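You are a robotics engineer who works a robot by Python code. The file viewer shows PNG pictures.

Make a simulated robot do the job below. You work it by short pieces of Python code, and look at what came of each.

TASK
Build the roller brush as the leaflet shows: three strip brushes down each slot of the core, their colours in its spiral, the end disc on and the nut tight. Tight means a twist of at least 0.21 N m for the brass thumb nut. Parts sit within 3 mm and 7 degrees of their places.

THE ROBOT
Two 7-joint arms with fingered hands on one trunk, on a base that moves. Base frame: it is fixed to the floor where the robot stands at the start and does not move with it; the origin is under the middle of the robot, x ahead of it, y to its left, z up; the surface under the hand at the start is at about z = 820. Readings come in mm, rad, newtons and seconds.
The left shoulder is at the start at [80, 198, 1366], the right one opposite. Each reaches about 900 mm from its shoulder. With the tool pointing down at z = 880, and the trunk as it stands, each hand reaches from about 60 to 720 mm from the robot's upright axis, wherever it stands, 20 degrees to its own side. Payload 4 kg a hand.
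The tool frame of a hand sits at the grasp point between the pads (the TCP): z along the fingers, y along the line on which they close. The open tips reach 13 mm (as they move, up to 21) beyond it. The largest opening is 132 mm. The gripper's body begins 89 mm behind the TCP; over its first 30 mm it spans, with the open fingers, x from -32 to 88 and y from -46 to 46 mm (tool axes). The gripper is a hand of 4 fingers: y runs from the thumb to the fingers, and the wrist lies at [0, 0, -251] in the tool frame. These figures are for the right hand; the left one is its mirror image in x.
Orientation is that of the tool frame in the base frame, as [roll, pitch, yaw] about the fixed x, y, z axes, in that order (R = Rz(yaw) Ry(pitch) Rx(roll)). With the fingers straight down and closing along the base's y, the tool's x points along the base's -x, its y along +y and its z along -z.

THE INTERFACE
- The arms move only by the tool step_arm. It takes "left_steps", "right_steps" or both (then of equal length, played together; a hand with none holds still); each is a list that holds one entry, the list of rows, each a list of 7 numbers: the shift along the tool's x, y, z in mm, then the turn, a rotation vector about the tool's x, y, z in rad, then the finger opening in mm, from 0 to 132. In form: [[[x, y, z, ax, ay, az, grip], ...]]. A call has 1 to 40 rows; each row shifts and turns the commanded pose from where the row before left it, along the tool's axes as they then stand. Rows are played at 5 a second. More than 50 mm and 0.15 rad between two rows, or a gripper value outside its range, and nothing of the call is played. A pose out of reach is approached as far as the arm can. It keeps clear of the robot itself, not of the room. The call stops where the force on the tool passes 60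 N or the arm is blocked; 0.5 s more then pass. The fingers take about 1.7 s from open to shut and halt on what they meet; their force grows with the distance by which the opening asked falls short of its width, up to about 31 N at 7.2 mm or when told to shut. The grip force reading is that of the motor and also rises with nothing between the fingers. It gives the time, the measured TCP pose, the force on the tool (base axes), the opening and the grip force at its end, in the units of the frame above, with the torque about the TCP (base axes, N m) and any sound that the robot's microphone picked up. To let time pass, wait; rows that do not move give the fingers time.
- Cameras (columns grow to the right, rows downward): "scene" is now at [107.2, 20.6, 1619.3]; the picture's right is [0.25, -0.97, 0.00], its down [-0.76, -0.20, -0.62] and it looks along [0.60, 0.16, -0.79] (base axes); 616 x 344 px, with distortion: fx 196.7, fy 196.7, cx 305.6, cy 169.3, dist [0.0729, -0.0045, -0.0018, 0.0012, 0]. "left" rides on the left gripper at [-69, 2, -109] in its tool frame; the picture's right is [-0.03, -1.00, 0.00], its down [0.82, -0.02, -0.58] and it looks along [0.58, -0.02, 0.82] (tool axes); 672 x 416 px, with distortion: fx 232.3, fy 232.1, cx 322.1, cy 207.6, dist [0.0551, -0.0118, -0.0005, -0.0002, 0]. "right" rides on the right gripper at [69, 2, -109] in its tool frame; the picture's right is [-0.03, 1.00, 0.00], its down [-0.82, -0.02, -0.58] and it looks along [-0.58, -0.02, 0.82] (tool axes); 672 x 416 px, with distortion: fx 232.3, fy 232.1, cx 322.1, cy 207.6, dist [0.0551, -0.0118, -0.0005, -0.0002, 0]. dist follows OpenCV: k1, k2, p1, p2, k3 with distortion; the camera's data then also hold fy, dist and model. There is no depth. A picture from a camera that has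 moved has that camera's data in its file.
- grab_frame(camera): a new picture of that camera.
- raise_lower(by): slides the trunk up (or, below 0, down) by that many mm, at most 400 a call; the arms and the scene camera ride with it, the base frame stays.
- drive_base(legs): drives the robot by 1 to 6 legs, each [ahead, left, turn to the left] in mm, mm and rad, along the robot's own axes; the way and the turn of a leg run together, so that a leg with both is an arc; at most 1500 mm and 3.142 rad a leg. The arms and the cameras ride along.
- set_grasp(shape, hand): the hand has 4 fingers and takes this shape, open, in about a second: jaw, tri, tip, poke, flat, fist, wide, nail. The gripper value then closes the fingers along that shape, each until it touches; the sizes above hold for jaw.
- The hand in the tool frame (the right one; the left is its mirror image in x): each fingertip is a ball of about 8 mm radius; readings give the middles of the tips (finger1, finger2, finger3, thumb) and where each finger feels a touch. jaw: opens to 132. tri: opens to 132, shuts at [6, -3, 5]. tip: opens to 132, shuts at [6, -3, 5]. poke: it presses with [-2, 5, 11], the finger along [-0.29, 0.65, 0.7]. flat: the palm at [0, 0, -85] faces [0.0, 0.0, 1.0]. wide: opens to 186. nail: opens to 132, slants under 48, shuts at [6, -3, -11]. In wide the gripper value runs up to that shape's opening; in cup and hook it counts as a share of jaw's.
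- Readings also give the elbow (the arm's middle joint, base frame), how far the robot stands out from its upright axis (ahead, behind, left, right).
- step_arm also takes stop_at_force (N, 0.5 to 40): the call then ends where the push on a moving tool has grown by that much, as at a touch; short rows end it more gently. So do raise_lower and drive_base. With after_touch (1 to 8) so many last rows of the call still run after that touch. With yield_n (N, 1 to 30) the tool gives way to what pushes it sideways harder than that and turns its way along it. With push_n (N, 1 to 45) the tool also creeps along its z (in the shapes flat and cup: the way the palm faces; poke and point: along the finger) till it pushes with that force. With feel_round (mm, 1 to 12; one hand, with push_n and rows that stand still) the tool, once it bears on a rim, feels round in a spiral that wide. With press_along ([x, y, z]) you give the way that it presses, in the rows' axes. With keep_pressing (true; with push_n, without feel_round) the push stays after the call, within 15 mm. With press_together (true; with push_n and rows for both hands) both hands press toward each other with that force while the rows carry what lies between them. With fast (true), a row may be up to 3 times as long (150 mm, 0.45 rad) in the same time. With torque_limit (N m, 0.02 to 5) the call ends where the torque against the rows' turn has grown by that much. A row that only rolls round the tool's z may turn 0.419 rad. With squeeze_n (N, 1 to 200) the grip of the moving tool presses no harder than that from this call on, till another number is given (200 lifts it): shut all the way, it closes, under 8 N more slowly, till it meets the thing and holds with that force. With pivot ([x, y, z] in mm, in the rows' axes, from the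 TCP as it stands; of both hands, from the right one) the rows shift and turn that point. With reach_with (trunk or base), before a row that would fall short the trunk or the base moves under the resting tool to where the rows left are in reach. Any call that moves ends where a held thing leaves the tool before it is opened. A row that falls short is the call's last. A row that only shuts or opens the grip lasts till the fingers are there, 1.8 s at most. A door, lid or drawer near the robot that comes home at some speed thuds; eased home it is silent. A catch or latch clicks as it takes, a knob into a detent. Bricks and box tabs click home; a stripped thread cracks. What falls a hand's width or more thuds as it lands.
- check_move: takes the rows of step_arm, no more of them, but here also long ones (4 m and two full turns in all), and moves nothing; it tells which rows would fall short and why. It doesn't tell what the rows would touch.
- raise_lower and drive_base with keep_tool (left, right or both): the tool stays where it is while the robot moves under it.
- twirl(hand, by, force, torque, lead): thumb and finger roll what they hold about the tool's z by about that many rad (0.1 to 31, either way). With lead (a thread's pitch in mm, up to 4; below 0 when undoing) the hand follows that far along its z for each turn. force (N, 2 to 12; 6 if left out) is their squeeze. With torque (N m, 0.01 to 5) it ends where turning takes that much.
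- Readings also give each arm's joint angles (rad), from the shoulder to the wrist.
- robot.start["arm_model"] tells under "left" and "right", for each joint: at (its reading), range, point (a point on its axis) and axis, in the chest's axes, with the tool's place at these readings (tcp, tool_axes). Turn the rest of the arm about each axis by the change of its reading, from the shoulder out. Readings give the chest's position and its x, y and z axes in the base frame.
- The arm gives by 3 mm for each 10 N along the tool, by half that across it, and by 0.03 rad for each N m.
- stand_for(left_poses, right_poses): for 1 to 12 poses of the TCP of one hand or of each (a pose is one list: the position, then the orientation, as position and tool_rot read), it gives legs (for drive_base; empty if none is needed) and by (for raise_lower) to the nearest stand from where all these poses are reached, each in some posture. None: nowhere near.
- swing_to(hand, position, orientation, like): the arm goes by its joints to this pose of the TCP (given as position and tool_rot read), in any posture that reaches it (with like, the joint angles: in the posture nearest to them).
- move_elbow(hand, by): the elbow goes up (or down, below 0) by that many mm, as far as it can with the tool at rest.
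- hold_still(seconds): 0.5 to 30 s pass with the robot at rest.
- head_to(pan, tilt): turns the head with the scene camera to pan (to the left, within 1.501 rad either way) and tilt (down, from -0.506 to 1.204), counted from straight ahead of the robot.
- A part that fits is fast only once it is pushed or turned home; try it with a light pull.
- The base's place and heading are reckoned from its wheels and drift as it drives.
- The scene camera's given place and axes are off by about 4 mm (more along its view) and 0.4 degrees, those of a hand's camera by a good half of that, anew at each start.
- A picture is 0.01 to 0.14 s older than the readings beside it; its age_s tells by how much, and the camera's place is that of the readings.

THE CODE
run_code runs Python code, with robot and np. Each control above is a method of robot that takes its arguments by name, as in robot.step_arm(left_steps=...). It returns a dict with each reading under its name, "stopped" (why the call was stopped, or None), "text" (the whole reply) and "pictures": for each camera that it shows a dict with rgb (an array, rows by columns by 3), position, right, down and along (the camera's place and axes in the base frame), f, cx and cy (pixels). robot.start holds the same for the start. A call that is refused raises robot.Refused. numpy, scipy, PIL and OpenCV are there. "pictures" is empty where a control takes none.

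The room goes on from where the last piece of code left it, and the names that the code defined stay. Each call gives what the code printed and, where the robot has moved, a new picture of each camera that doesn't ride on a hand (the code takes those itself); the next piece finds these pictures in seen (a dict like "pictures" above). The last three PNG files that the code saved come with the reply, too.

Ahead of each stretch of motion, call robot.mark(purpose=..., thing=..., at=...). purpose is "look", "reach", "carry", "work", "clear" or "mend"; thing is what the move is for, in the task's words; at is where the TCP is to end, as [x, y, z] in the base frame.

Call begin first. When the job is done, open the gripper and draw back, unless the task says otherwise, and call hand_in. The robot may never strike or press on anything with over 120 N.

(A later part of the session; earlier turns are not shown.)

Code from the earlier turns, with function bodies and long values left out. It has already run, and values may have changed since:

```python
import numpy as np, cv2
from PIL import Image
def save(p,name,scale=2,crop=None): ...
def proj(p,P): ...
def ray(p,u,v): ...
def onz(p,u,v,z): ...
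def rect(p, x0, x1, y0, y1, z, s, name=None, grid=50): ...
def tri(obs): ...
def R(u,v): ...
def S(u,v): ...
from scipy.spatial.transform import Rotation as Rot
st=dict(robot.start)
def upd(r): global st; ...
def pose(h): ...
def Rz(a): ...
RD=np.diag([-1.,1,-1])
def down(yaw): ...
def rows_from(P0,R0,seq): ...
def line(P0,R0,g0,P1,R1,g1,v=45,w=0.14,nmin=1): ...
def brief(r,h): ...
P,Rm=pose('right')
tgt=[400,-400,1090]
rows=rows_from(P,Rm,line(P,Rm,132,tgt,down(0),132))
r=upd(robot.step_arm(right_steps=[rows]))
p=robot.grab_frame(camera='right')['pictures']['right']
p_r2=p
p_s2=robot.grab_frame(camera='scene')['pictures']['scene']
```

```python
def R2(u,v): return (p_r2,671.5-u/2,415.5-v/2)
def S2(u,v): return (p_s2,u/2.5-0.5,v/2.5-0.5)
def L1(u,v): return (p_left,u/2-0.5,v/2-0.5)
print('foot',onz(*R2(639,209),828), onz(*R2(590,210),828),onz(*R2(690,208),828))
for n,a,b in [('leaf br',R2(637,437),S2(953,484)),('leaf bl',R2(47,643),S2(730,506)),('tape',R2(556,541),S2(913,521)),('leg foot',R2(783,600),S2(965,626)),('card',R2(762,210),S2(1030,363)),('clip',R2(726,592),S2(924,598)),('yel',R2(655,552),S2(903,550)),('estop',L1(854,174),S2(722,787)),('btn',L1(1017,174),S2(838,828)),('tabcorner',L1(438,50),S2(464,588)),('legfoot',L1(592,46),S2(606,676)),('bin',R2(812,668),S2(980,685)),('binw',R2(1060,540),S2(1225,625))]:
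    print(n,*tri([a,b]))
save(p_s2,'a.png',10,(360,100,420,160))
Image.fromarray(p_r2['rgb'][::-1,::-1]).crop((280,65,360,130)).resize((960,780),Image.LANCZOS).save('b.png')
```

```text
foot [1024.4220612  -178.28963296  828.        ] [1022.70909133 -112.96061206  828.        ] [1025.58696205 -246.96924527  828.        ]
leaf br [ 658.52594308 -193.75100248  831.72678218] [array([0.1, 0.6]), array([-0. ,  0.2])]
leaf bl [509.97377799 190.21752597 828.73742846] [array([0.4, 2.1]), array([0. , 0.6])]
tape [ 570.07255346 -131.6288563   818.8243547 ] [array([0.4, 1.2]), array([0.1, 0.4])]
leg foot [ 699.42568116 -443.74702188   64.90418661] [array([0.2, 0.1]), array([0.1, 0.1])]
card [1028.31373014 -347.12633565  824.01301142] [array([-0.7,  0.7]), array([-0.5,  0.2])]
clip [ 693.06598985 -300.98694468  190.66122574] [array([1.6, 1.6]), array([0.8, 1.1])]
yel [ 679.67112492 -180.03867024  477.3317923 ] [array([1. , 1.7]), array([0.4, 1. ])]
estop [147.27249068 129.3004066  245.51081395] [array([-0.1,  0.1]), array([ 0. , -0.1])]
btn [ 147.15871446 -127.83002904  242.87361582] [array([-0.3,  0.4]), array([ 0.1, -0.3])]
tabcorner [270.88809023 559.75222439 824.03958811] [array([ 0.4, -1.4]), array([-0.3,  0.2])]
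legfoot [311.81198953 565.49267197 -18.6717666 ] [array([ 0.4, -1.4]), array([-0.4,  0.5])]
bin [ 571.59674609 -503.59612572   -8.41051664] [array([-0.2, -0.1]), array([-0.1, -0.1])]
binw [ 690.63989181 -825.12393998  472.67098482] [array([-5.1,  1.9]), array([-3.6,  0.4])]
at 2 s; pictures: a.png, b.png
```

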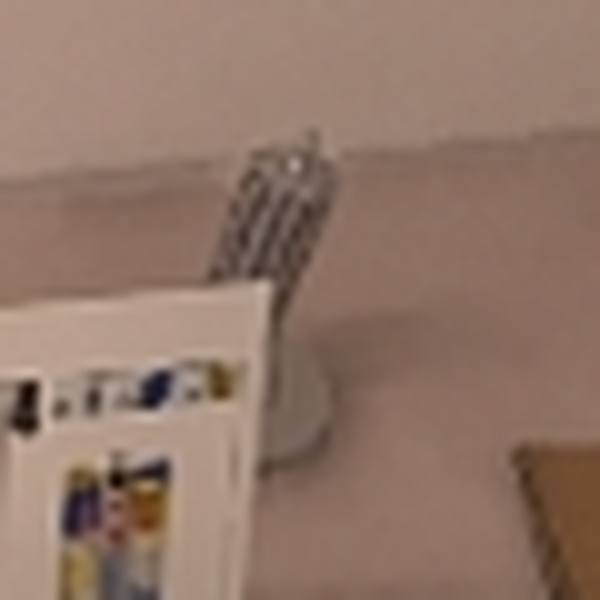

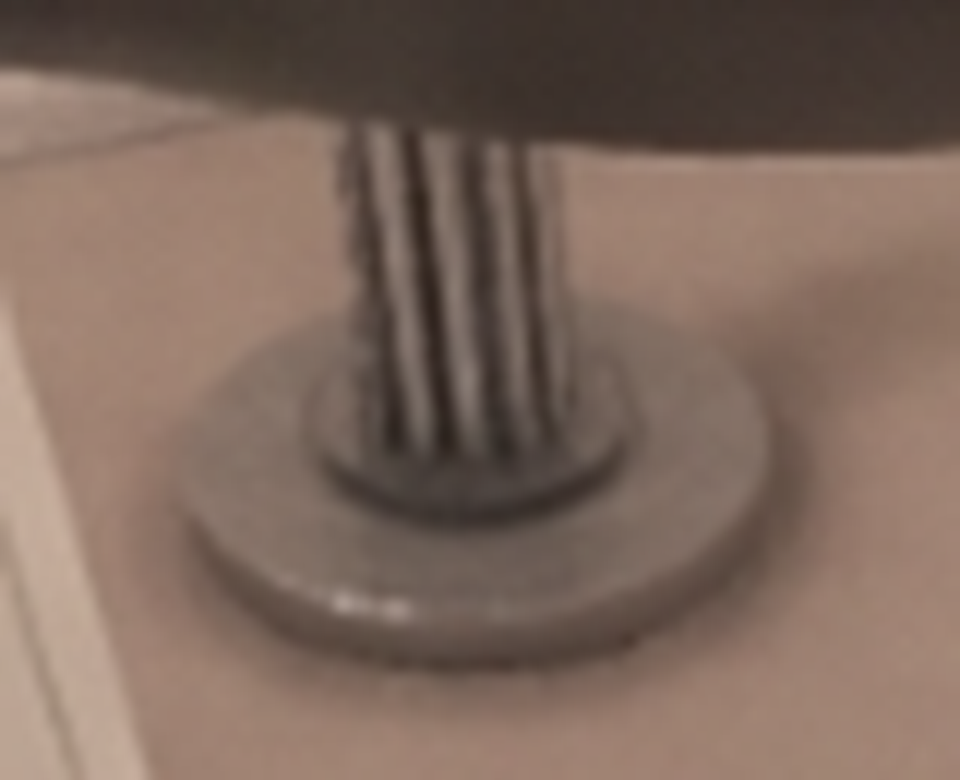

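```python
TH=np.radians(21.1)
def DL(P): P=np.asarray(P,float); return Rz(-TH)@P
def XY(d,l,z): return Rz(TH)@np.array([d,l,z],float)
for n,o,z in [('base front',L1(950,106),243),('base front2',L1(870,106),243),('base side',L1(1075,160),243),('base sideL',L1(770,190),243),('bin a',S2(980,685),0),('bin b',S2(1035,828),0),('shelf low l',S2(608,668),150),('shelf low r',S2(965,615),150),('shelf mid',S2(568,633),470),('shelf mid r',S2(1010,567),470),('tab r',S2(1075,520),820),('tab back l',S2(525,327),820),('tab back',S2(900,297),820),('tray fl',S2(517,538),823),('tray fr',S2(690,517),823),('tray br',S2(688,399),823),('tray bl',S2(540,415),823)]:
    X=onz(*o,z); print(n,X.round(),DL(X).round())
AM=robot.start['arm_model']
def rotm(a,t):
    a=np.asarray(a,float);a=a/np.linalg.norm(a);K=np.array([[0,-a[2],a[1]],[a[2],0,-a[0]],[-a[1],a[0],0]])
    return np.eye(3)+np.sin(t)*K+(1-np.cos(t))*K@K
def fk(h,q):
    m=AM[h];Rm=np.eye(3);t=np.zeros(3);pts=[];axs=[]
    for i in range(7):
        p=np.array(m['point'][i]);a=np.array(m['axis'][i])
        pts.append(Rm@p+t);axs.append(Rm@a)
        Ri=rotm(a,q[i]-m['at'][i]); t=t+Rm@(p-Ri@p); Rm=Rm@Ri
    return Rm@np.array(m['tcp'])+t, Rm@np.array(m['tool_axes']).T, np.array(pts),np.array(axs)
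def chest(): return np.array(st['chest position']),np.array(st['chest axes']).T
c,Cr=chest(); P,Rm,pts,axs=fk('right',st['right_joint angles']); print(c+Cr@P, st['right_position'],(c+pts@Cr.T).round())
def ik(h,P,Rm,q0,it=80,marg=0.03):
    rg=np.array(AM[h]['range']);q=np.array(q0,float);lo=rg[:,0]+marg;hi=rg[:,1]-marg
    for k in range(it):
        p,r,pts,axs=fk(h,q)
        e=np.r_[P-p,200*Rot.from_matrix(Rm@r.T).as_rotvec()]
        if np.linalg.norm(e)<0.3: return q,True
        J=np.vstack([np.cross(axs,p-pts).T,200*axs.T])
        free=np.ones(7,bool)
        for _ in range(3):
            Jf=J*free; dq=Jf.T@np.linalg.solve(Jf@Jf.T+100*np.eye(6),e)
            bad=((q<=lo+1e-6)&(dq<0))|((q>=hi-1e-6)&(dq>0))
            if not bad.any(): break
            free&=~bad
        dq*=min(1,0.4/max(1e-9,np.abs(dq).max())); q=np.clip(q+dq,lo,hi)
    return q,False
q0=st['right_joint angles']
for tilt in [0,0.3,0.6,-0.3]:
  print('tilt',tilt)
  for z in [850,900,950,1000,1050,1100]:
    s=''
    for x in range(250,900,40):
        Rm=rotm([0,1,0],-tilt)@down(0)
        q,ok=ik('right',np.array([x,-198,z-1364-60.]),Rm,q0,it=40); s+='%4d'%x if ok else '   .'
    print(z,s)
```

```text
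base front [237.  14. 243.] [226. -72. 243.]
base front2 [236. 131. 243.] [268.  38. 243.]
base side [ 168. -207.  243.] [  82. -253.  243.]
base sideL [123. 258. 243.] [208. 197. 243.]
bin a [ 569. -502.    0.] [ 350. -673.    0.]
bin b [ 285. -617.    0.] [  44. -679.    0.]
shelf low l [313. 512. 150.] [476. 365. 150.]
shelf low r [ 699. -418.  150.] [ 501. -641.  150.]
shelf mid [311. 521. 470.] [478. 374. 470.]
shelf mid r [ 712. -424.  470.] [ 512. -652.  470.]
tab r [ 647. -399.  820.] [ 460. -605.  820.]
tab back l [861. 812. 820.] [1095.  447.  820.]
tab back [1207.  -52.  820.] [1108. -483.  820.]
tray fl [367. 528. 823.] [533. 360. 823.]
tray fr [477. 255. 823.] [537.  66. 823.]
tray br [741. 356. 823.] [820.  65. 823.]
tray bl [622. 635. 823.] [809. 368. 823.]
[ 497.67732559 -245.41712825 1075.33046195] [501.7, -245.1, 1076.5] [[  79. -198. 1464.]
 [  79. -197. 1364.]
 [  44. -193. 1200.]
 [ 214. -213. 1214.]
 [ 316. -225. 1229.]
 [ 498. -246. 1327.]
 [ 498. -246. 1257.]]
tilt 0
850  250 290 330 370 410 450 490 530 570 610   .   .   .   .   .   .   .
900  250 290 330 370 410 450 490 530 570 610 650   .   .   .   .   .   .
950  250 290 330 370 410 450 490 530 570 610 650   .   .   .   .   .   .
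1000  250 290 330 370 410 450 490 530 570 610 650 690   .   .   .   .   .
1050    . 290 330 370 410 450 490 530 570 610 650 690   .   .   .   .   .
1100    .   .   .   .   .   . 490 530 570 610 650 690   .   .   .   .   .
tilt 0.3
850  250 290 330 370 410 450 490 530 570 610 650 690   .   .   .   .   .
900  250 290 330 370 410 450 490 530 570 610 650 690 730   .   .   .   .
950  250 290 330 370 410 450 490 530 570 610 650 690 730   .   .   .   .
1000  250 290 330 370 410 450 490 530 570 610 650 690 730 770   .   .   .
1050  250 290 330 370 410 450 490 530 570 610 650 690 730 770   .   .   .
1100  250 290 330 370 410 450 490 530 570 610 650 690 730 770   .   .   .
tilt 0.6
850    .   .   .   .   . 450 490 530 570 610   .   .   .   .   .   .   .
900    .   . 330 370 410 450 490 530 570 610 650 690   .   .   .   .   .
950    . 290 330 370 410 450 490 530 570 610 650 690 730 770   .   .   .
1000    . 290 330 370 410 450 490 530 570 610 650 690 730 770 810   .   .
1050    .   . 330 370 410 450 490 530 570 610 650 690 730 770 810   .   .
1100    .   . 330 370 410 450 490 530 570 610 650 690 730 770 810 850   .
tilt -0.3
850  250 290 330 370 410 450 490 530   .   .   .   .   .   .   .   .   .
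900  250 290 330 370 410 450 490 530 570   .   .   .   .   .   .   .   .
950  250 290 330 370 410 450 490 530 570   .   .   .   .   .   .   .   .
1000    .   .   . 370 410 450 490 530 570 610   .   .   .   .   .   .   .
1050    .   .   .   .   . 450 490 530 570 610   .   .   .   .   .   .   .
1100    .   .   .   .   .   .   . 530 570 610   .   .   .   .   .   .   .
at 2 s; pictures: none, as the robot has not moved
```

```python
pts=np.array([[671.9,133.4,1047.8],[573.0,202.5,935.2],[610,109.3,935.5],[565.5,153.3,890.1],[604.1,60.8,892.6],[721.1,46.2,1070.8],[639.4,182.7,1025.9],[691.8,119.8,1071.8],[658.5,-193.8,831.7],[510,190.2,828.7]])
c0=pts.mean(0);n=np.linalg.svd(pts-c0)[2][2]; n*=np.sign(n[2]); eu=np.cross([0,0,1],n);eu/=np.linalg.norm(eu); ev=np.cross(n,eu)
o=np.array([510,190.2,828.7]); o=o-((o-c0)@n)*n
def rectpl(p,o,eu,ev,u0,u1,v0,v1,s):
    U,V=np.meshgrid(np.arange(u0,u1,1/s),np.arange(v1,v0,-1/s))
    uv=proj(p,o+U[...,None]*eu+V[...,None]*ev).astype(np.float32)
    return cv2.remap(p['rgb'],uv[...,0],uv[...,1],cv2.INTER_CUBIC)
Image.fromarray(rectpl(p_right,o,eu,ev,0,420,0,310,3.6)).save('a.png')
Image.fromarray(rectpl(p_r2,o,eu,ev,0,420,0,310,3.6)).save('b.png')
for n_,a,b in [('other bench',L1(178,405),S2(45,485))]:
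    X,e=tri([a,b]);print(n_,X,DL(X),e)
for o_ in [L1(190,388),L1(0,190),L1(0,555),L1(690,575),L1(500,640)]:
    for z in [0,400,820]:
        print(z,DL(onz(*o_,z)).round(),end=' ')
    print()
d_=ray(*S2(325,273)); 
for dd in [1040,1100]:
    t=(dd-DL(p_s2['position'])[0])/DL(d_)[0]; print('handle',DL(p_s2['position']+t*d_))
fl=np.hstack([rect(p_s2,-600,1300,-700,1700,0,0.35,grid=200),rect(p_left,-600,1300,-700,1700,0,0.35,grid=200)]);Image.fromarray(fl).save('c.png')
```

```text
other bench [ 216.18821169  550.10516028 1168.21260063] [ 399.72965812  435.39548765 1168.21260063] [array([ 2.51216716e+08, -2.36226398e+09]), array([86. , 13.7])]
0 [ 179. 1715.    0.] 400 [ 265. 1213.  400.] 820 [355. 686. 820.] 
0 [ 664. 1658.    0.] 400 [ 573. 1177.  400.] 820 [476. 671. 820.] 
0 [-124. 2866.    0.] 400 [  72. 1943.  400.] 820 [279. 974. 820.] 
0 [-1065.   691.     0.] 400 [-525.  563.  400.] 820 [ 43. 429. 820.] 
0 [-1213.  1584.     0.] 400 [-618. 1130.  400.] 820 [  6. 653. 820.] 
handle [1040.          722.32736777 1018.45882802]
handle [1100.          770.03240924  979.82854728]
at 2 s; pictures: a.png, b.png, c.png
```

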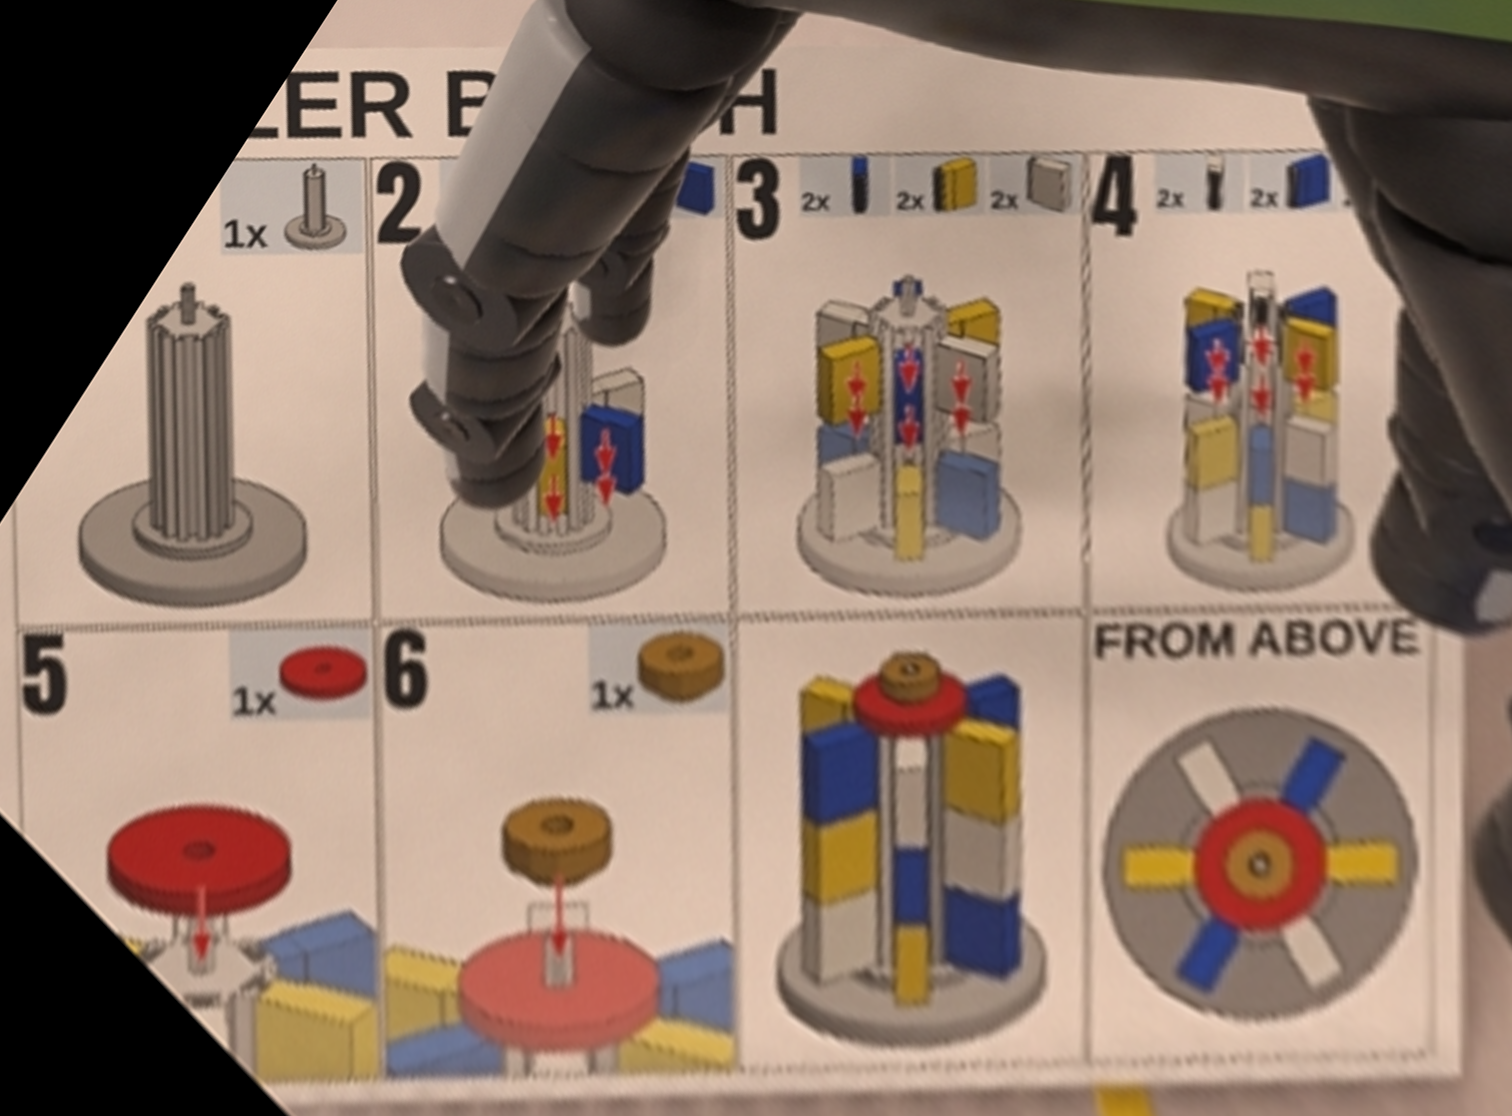

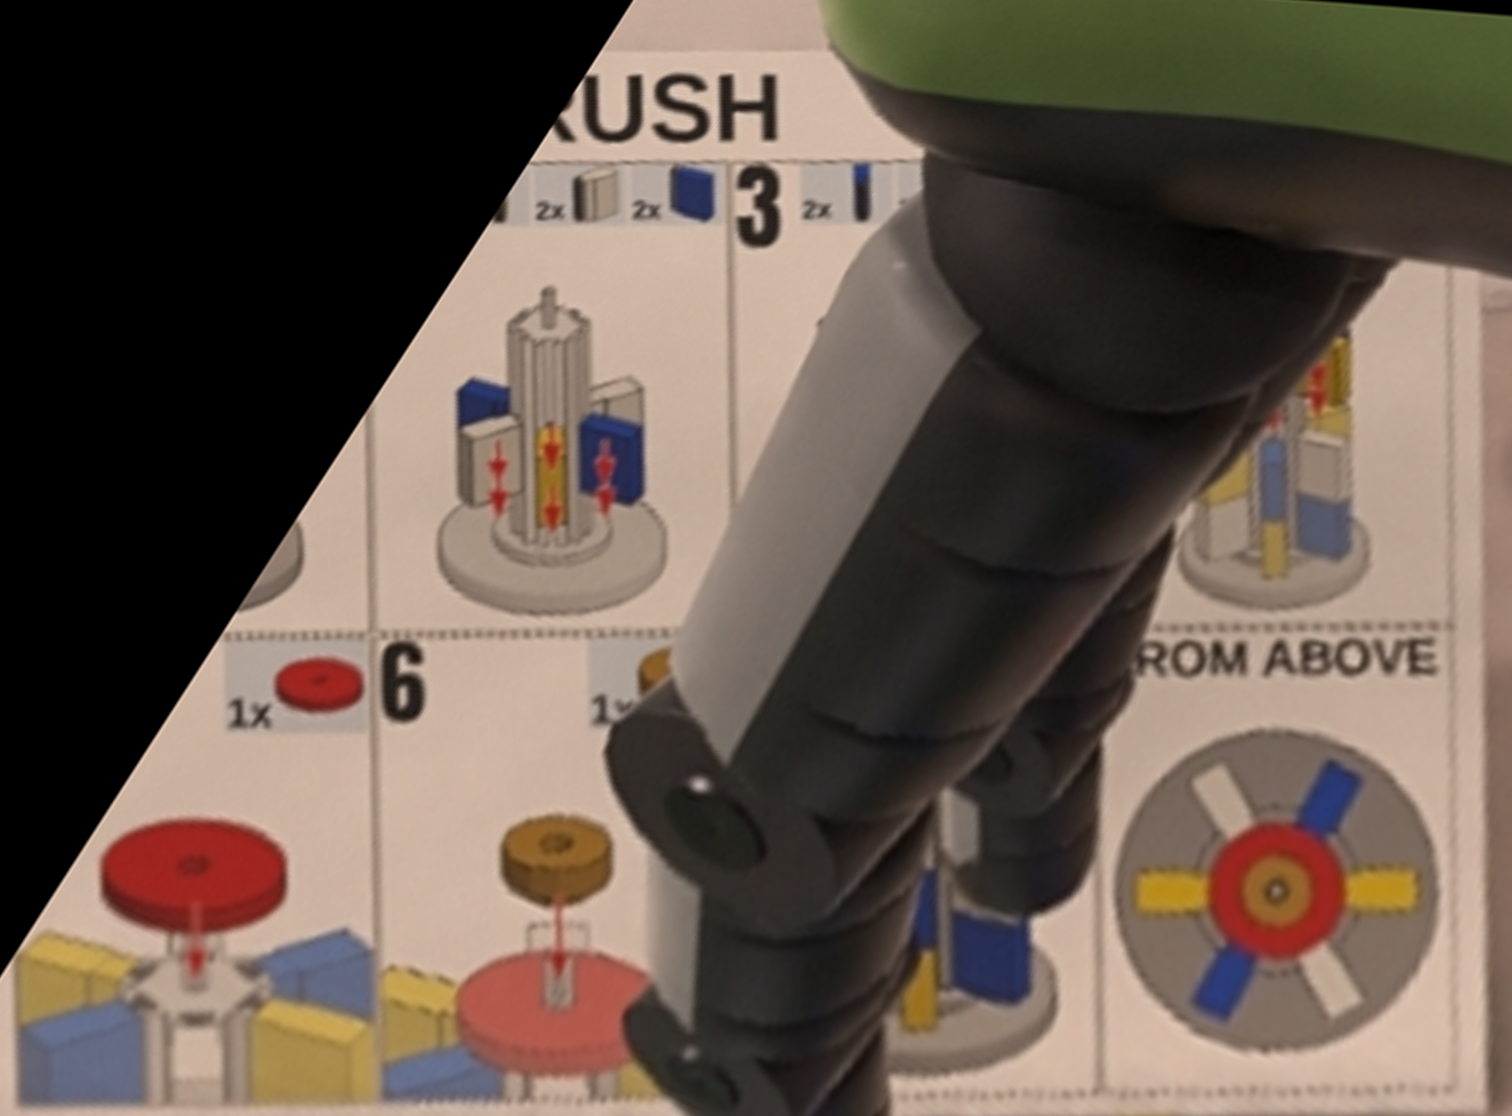

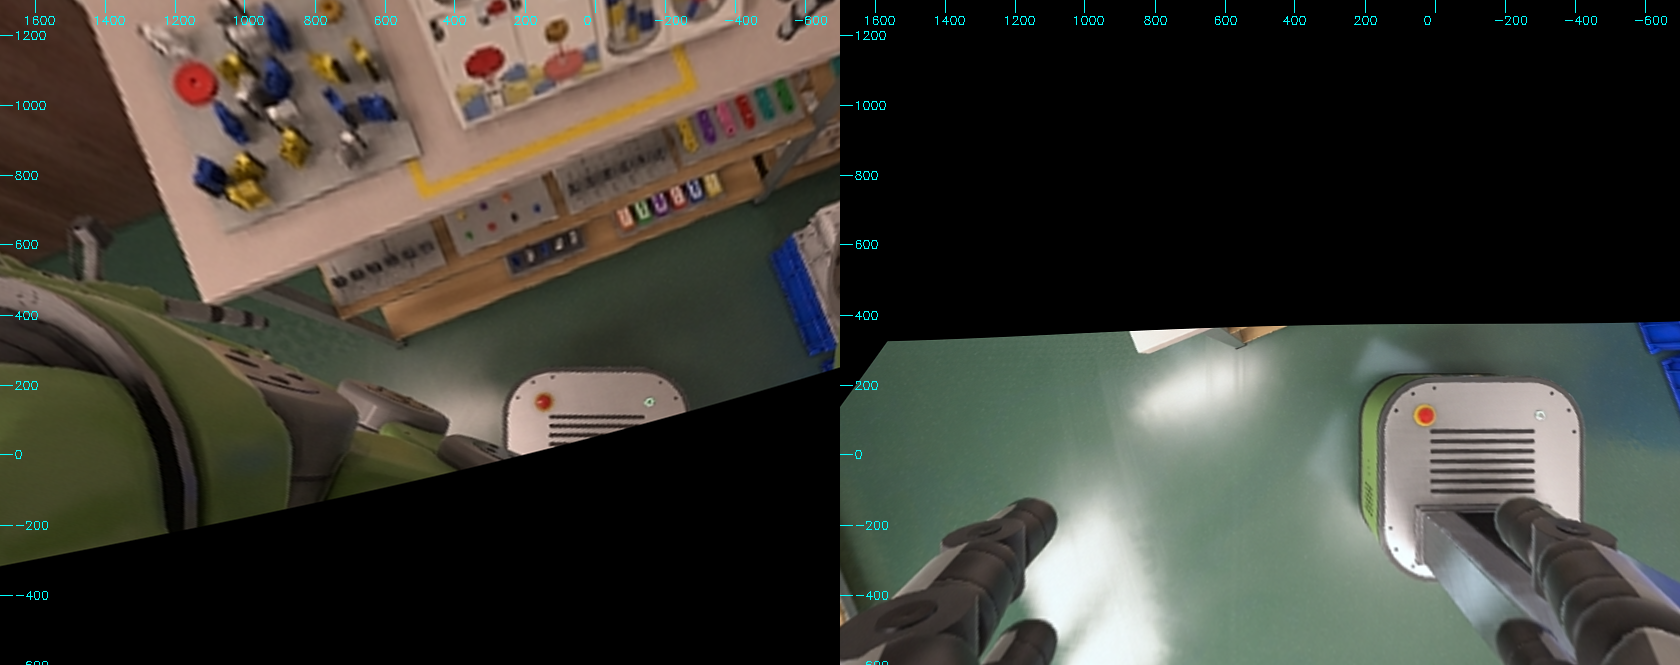

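```python
def leg_to(d,l,hd):
    x,y,a=st['robot x, y, heading']; T=XY(d,l,0)-[x,y,0]; da=(hd+TH-a+np.pi)%(2*np.pi)-np.pi
    v=Rz(-a-da/2)@T/(np.sinc(da/2/np.pi)); return [float(v[0]),float(v[1]),float(da)]
lg=leg_to(205,-345,0);print(lg)
robot.mark(purpose='reach',thing='core',at=[1020,-178,950])
r=upd(robot.drive_base(legs=[lg])); print(r['text'])
def shot(h,name=None,scale=2):
    p=robot.grab_frame(camera=h)['pictures'][h]
    if name:
        a=p['rgb'] if h=='scene' else p['rgb'][::-1,::-1]
        Image.fromarray(a).resize((int(a.shape[1]*scale),int(a.shape[0]*scale)),Image.LANCZOS).save(name)
    return p
p_r3=shot('right','a.png'); p_l3=shot('left','b.png'); p_s3=shot('scene','c.png',2.5)
print(DL([*st['robot x, y, heading'][:2],0]))
```

```text
[264.2145902371552, -303.58836420179307, 0.3682644721708037]
time: 5.0
left_position: [338.3, 241.1, 985.5]
left_tool_rot: [-3.142, -0.003, -2.791]
left_ft_force: [0.6, -0.4, -0.2]
left_ft_torque: [0.0, -0.02, -0.01]
left_gripper_width: 132.1
left_grip_force: 0.2
left_shape: jaw
left_fingertips: [[-18.3, 72.9, 4.5], [18.4, 73.7, 4.3], [18.1, -74.0, 4.8], [-18.4, -73.9, 4.6]]
left_joint angles: [1.171, -0.812, 1.41, 1.443, 1.909, 2.793, 2.311]
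left_elbow: [320.2, -44.6, 1132.2]
right_position: [868.7, -320.4, 1075.9]
right_tool_rot: [3.141, -0.003, -2.791]
right_ft_force: [-1.1, 0.3, -0.3]
right_ft_torque: [0.02, 0.0, -0.01]
right_gripper_width: 132.2
right_grip_force: 0.1
right_shape: jaw
right_fingertips: [[17.7, 74.0, 4.9], [-17.8, 74.2, 4.8], [-18.0, -74.5, 5.1], [17.9, -74.6, 5.4]]
right_joint angles: [0.115, -0.215, 1.656, 0.621, 1.829, 2.878, 0.145]
right_elbow: [590.3, -383.9, 1216.8]
trunk travel left (down, up): [-775.0, 65.0]
robot x, y, heading: [313.5, -263.9, 0.352]
stands out: [553.0, 275.0, 548.0, 329.0]
chest position: [316.9, -261.3, 1365.4]
chest axes: [[0.939, 0.344, -0.0021], [-0.344, 0.939, 0.0004], [0.0021, 0.0003, 1.0]]
head pan, tilt: [0.253, 0.901]
[ 197.4777755  -359.06543719    0.        ]
at 5 s; pictures: scene, a.png, b.png, c.png
```

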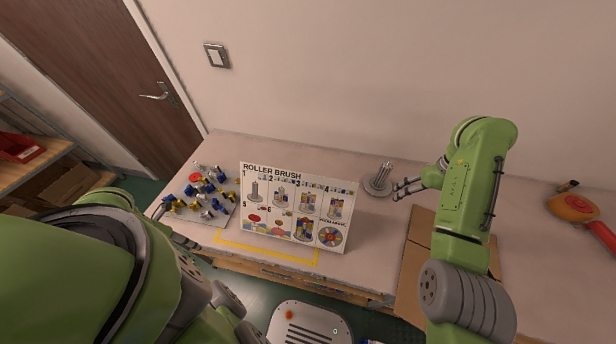

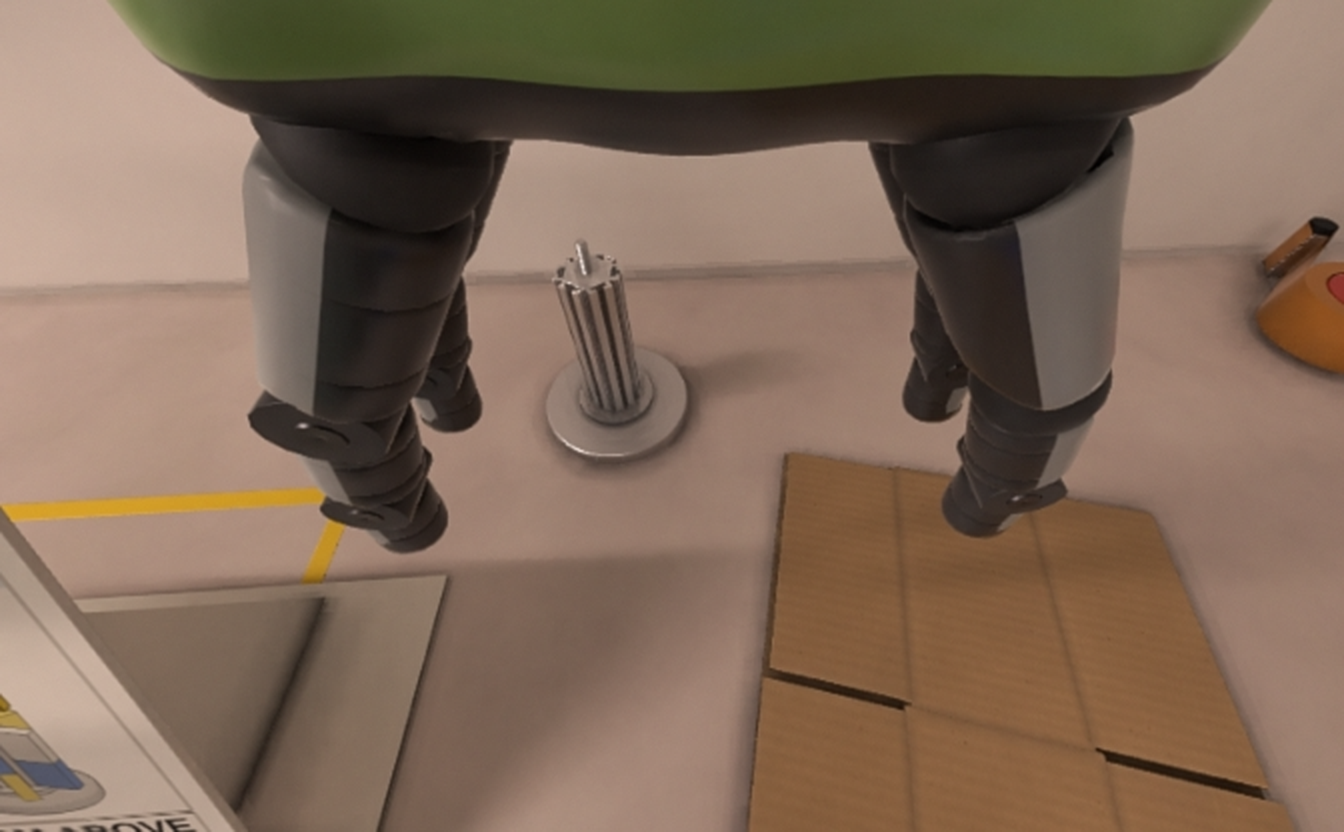

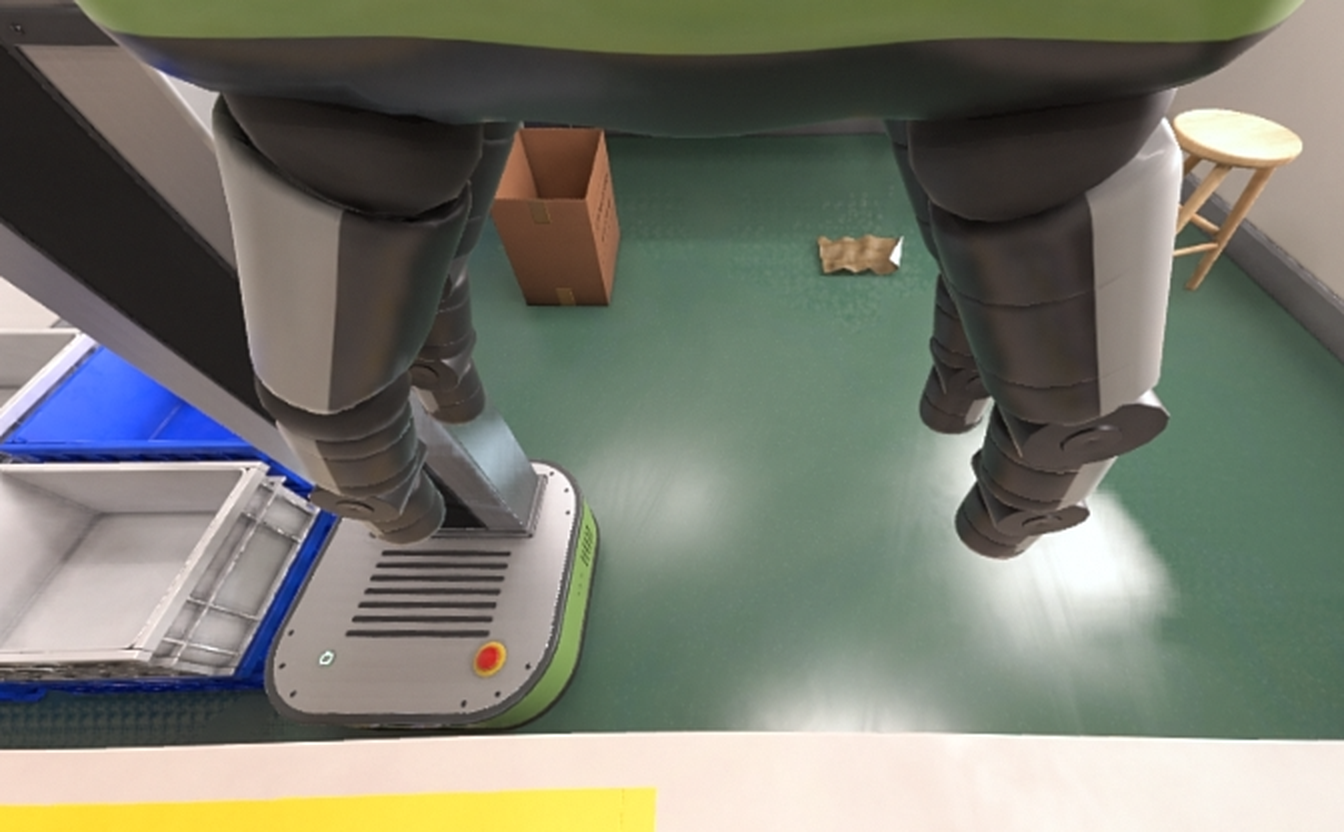

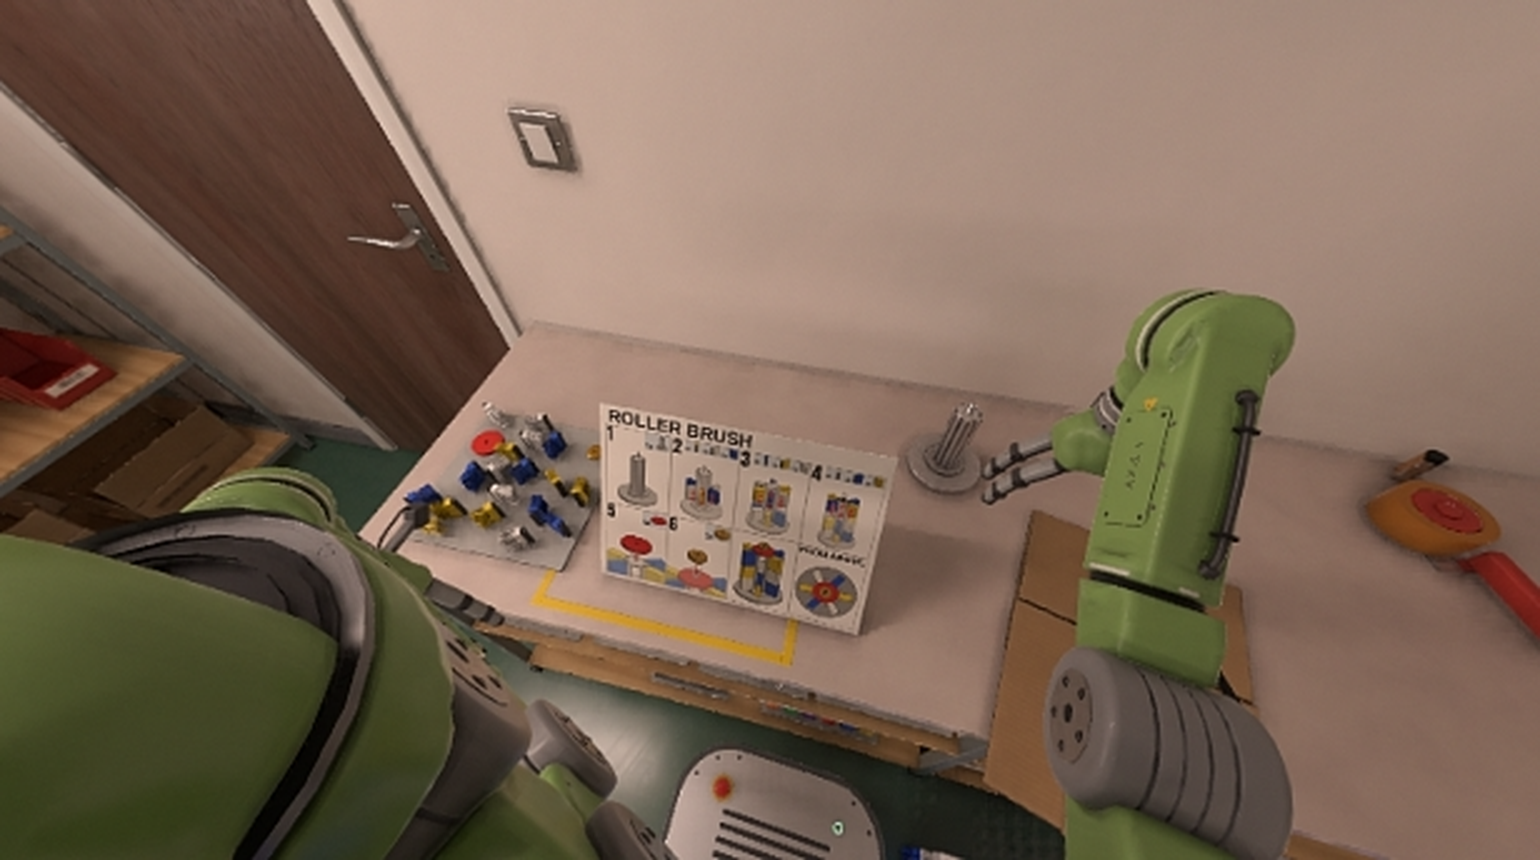

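```python
def zoom(p,cu,cv,hw,hh,s,name=None,rot=True,pts=None,lines=None,gamma=1.0):
    # crop in rotated (180) px coords if rot; returns mapping from zoomed coords to raw px
    a=p['rgb'][::-1,::-1] if rot else p['rgb'];H,W=a.shape[:2]
    u0,v0=int(cu-hw),int(cv-hh)
    im=np.array(Image.fromarray(np.ascontiguousarray(a)).crop((u0,v0,u0+2*hw,v0+2*hh)).resize((int(2*hw*s),int(2*hh*s)),Image.BICUBIC))
    if gamma!=1: im=(255*(im/255.)**gamma).astype(np.uint8)
    def tz(uv):
        uv=np.array(uv,float)
        if rot: uv=np.array([W-1,H-1])-uv
        return (uv+0.5-[u0,v0])*s-0.5
    if pts is not None:
        for q in tz(proj(p,pts)).reshape(-1,2): cv2.circle(im,(int(q[0]*16),int(q[1]*16)),32,(0,255,0),-1,cv2.LINE_AA,4)
    if lines is not None:
        for L in lines:
            col=(0,255,0)
            if isinstance(L,tuple): L,col=L
            q=tz(proj(p,L)); cv2.polylines(im,[np.round(q*16).astype(np.int32)],False,col,1,cv2.LINE_AA,4)
    if name: Image.fromarray(im).save(name)
    def inv(u,v):
        uv=(np.array([u,v])+0.5)/s-0.5+[u0,v0]
        if rot: uv=np.array([W-1,H-1])-uv
        return (p,uv[0],uv[1])
    inv.im=im
    return inv
def circ(c,r,n=60): t=np.linspace(0,2*np.pi,n+1); return np.array(c,float)+np.stack([r*np.cos(t),r*np.sin(t),0*t],1)
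def R3(u,v): return (p_r3,671.5-u/2,415.5-v/2)
def S3(u,v): return (p_s3,u/2.5-0.5,v/2.5-0.5)
X,e=tri([R3(581,244),S3(971,402)]);print(X,e,DL(X))
fp=np.array([onz(*R3(*uv),832) for uv in [(546,402),(688,398),(611,456),(575,447),(660,443),(650,351),(570,367)]])
A=np.c_[2*fp[:,:2],np.ones(len(fp))];s_=np.linalg.lstsq(A,(fp[:,:2]**2).sum(1),rcond=None)[0];cc=s_[:2];print(cc,np.sqrt(s_[2]+cc@cc))
d_=ray(*R3(581,244));t=((cc-p_r3['position'][:2])@d_[:2])/(d_[:2]@d_[:2]);print(p_r3['position']+t*d_)
d_=ray(*R3(587,273));t=((cc-p_r3['position'][:2])@d_[:2])/(d_[:2]@d_[:2]);print(p_r3['position']+t*d_)
Z=zoom(p_r3,305,175,60,65,9,'a.png',lines=[circ([*cc,832],65),circ([*cc,975],23)])
print(DL(onz(*R3(447,576),823)),DL(onz(*R3(640,273),820)),DL(onz(*R3(0,293),820)))
```

```text
[1043.50134314 -179.46930029  994.01464769] [array([-0.5,  1.6]), array([-0.4,  0.4])] [ 908.92989142 -543.0936709   994.01464769]
[1035.8019527  -184.29667884] 65.7223654373028
[1035.37360137 -183.67721518  997.91040182]
[1034.97678807 -183.10962102  975.17962283]
[ 741.72293966 -424.17809531  823.        ] [1099.23759917 -558.39409818  820.        ] [1083.37023892  140.64377197  820.        ]
at 5 s; pictures: a.png
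```

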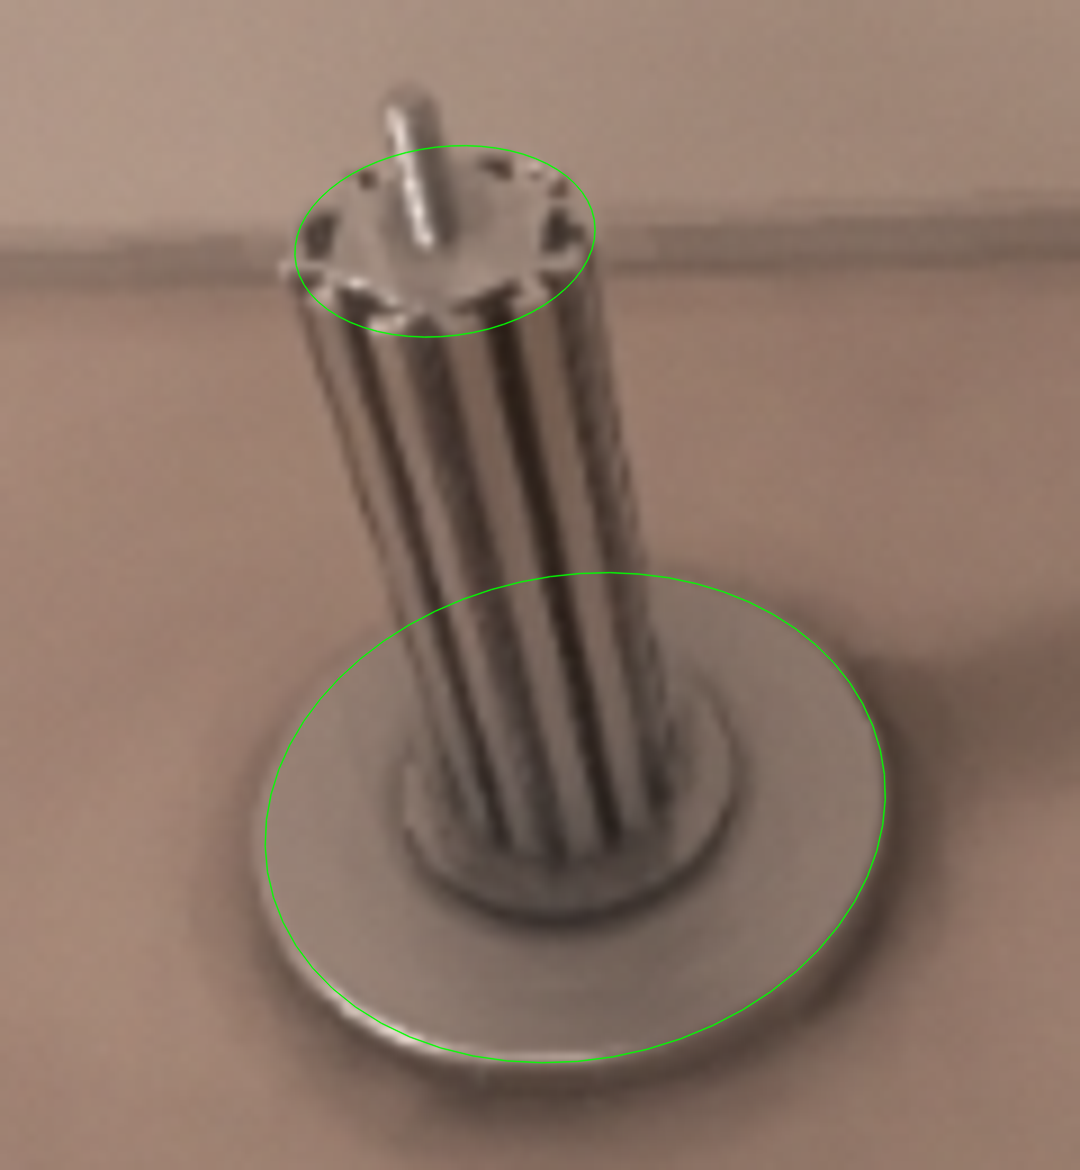

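```python
CMD={}
def play(h,seq,check=True,**kw):
    P,Rm=pose(h)
    rows=rows_from(P,Rm,seq)
    if check:
        c=robot.check_move(**{h+'_steps':[rows]})
        if 'fall short' in c['text'].split('\n')[0] and 'would fall short' in c['text']:
            raise RuntimeError(c['text'])
    r=upd(robot.step_arm(**{h+'_steps':[rows]},**kw)); brief(r,h)
    ex=[l for l in r['text'].split('\n') if not l.startswith(('left_','right_','time','trunk','robot x','stands','chest','head pan'))]
    if ex: print(ex)
    return r
hd=st['robot x, y, heading'][2]
P,Rm=pose('right')
tgt=np.array([1035.6,-183.8,1020])
seq=line(P,Rm,132,tgt+[0,0,15],down(hd),90)+line(tgt+[0,0,15],down(hd),90,tgt,down(hd),84)
print(robot.check_move(right_steps=[rows_from(P,Rm,seq+line(tgt,down(hd),84,tgt-[0,0,75],down(hd),84))])['text'])
```

```text
every row is in reach
right fingertips at the last pose, as now bent (base frame): [[992.0, -121.0, 941.0], [1026.0, -108.0, 941.0], [1077.0, -247.0, 942.0], [1043.0, -260.0, 941.0]]
at 5 s; pictures: scene
```

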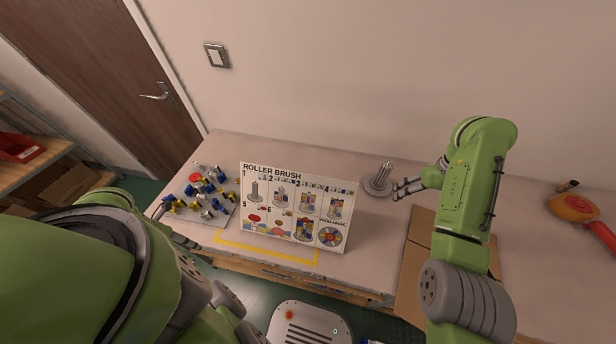

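```python
robot.mark(purpose='reach',thing='core',at=[1035.6,-183.8,945])
play('right',seq)
p_r4=shot('right','a.png')
Z=zoom(p_r4,345,215,70,60,9,'b.png',lines=[circ([1035.6,-183.8,832],65),circ([1035.6,-183.8,975],23)])
```

```text
right t 7.3 stop None pos [1033.8, -183.4, 1021.9] rot [-3.14, -0.003, -2.791] F [0.1, -0.2, -0.4] T [0.0, 0.02, 0.01] w 83.8 gf 0.1
["right joints allow a turn about the tool's z of: [2.094, -4.014]"]
at 7 s; pictures: scene, a.png, b.png
```

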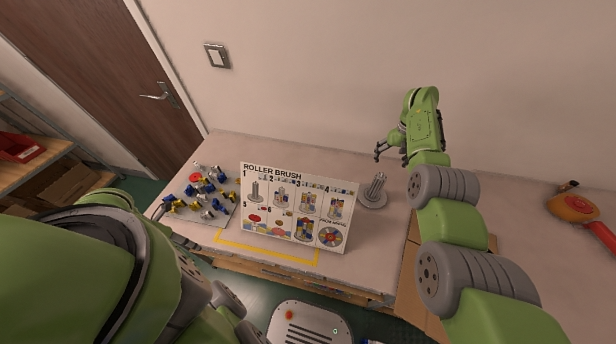

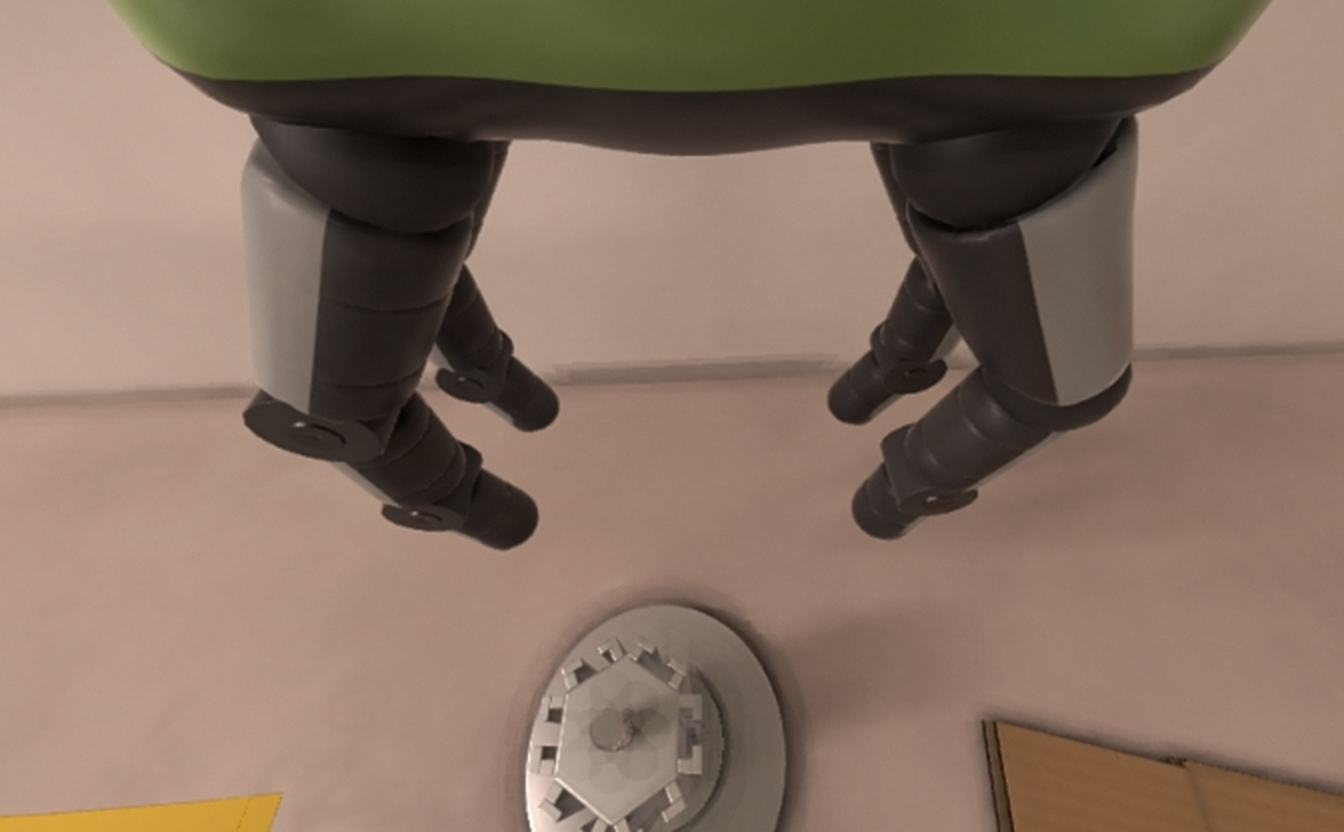

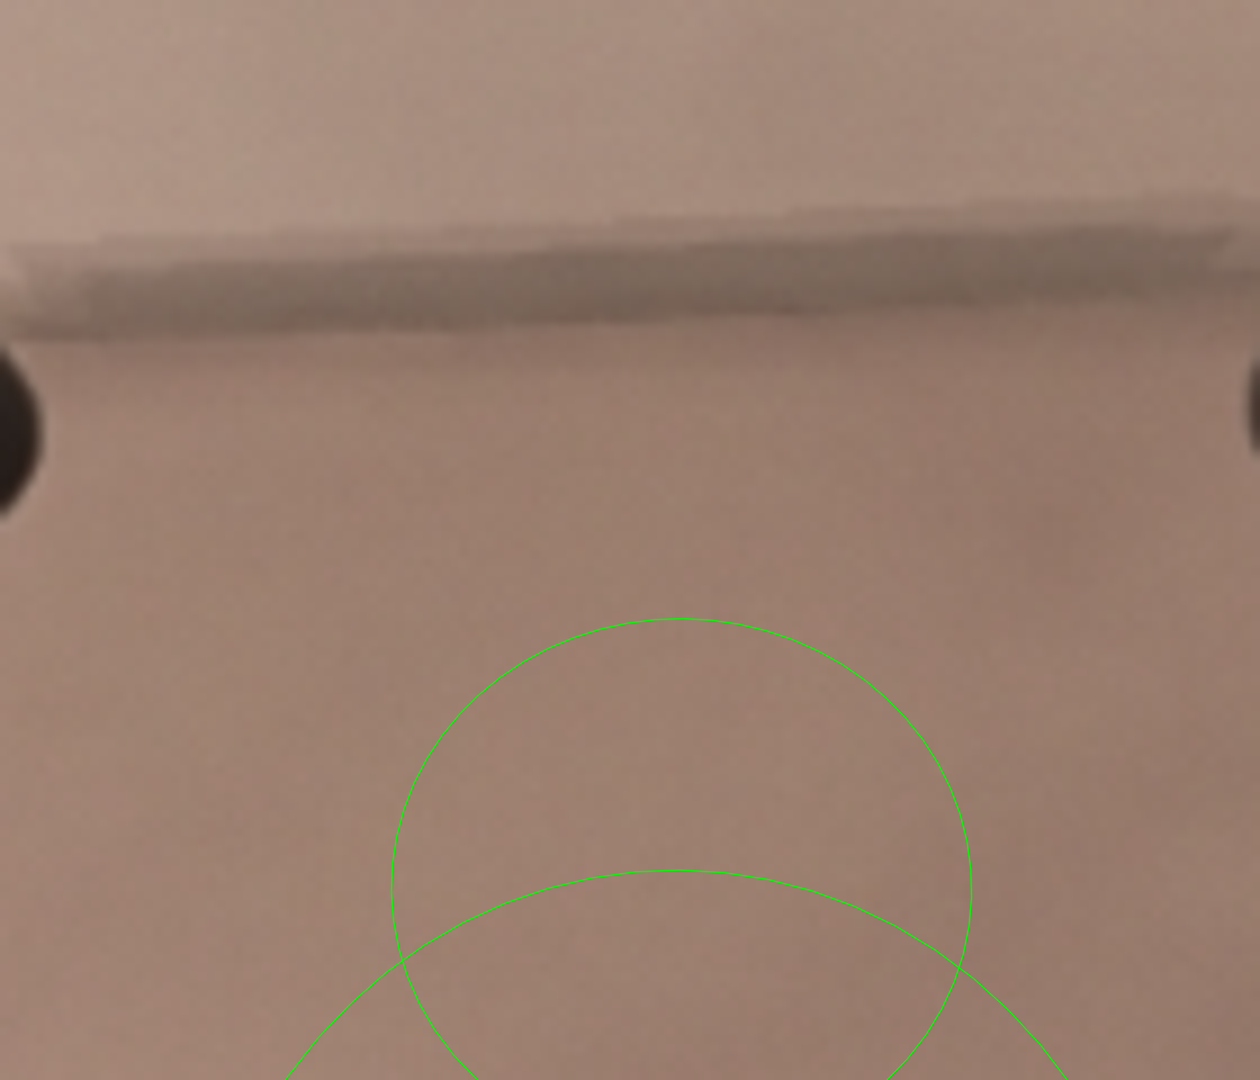

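```python
def R4(u,v): return (p_r4,671.5-u/2,415.5-v/2)
print(onz(*R4(611,730),998),onz(*R4(620,738),975))
def fitc(fp):
    fp=np.array(fp);A=np.c_[2*fp[:,:2],np.ones(len(fp))];s_=np.linalg.lstsq(A,(fp[:,:2]**2).sum(1),rcond=None)[0];cc=s_[:2];return cc,np.sqrt(s_[2]+cc@cc)
cc,rr=fitc([onz(*R4(*uv),832) for uv in [(665,604),(786,760),(526,770),(560,660),(755,660),(778,830),(530,830)]]);print(cc,rr)
p_s4=shot('scene');p_r4b=shot('right')
print(np.abs(p_r4b['rgb'].astype(int)-p_r4['rgb']).mean())
Z=zoom(p_r4b,315,360,60,56,10,'a.png')
rect(p_r4b,cc[0]-40,cc[0]+40,cc[1]-40,cc[1]+40,975,14,'b.png',grid=10)
Image.fromarray(np.hstack([p_s3['rgb'][130:260,200:460],p_s4['rgb'][130:260,200:460]])).resize((1560,390)).save('c.png')
```

```text
[ 965.57423548 -185.02148045  998.        ] [ 964.29363072 -184.4669813   975.        ]
[ 965.09071804 -183.51656324] 66.24774500404074
3.8601488572191696
at 7 s; pictures: a.png, b.png, c.png
```

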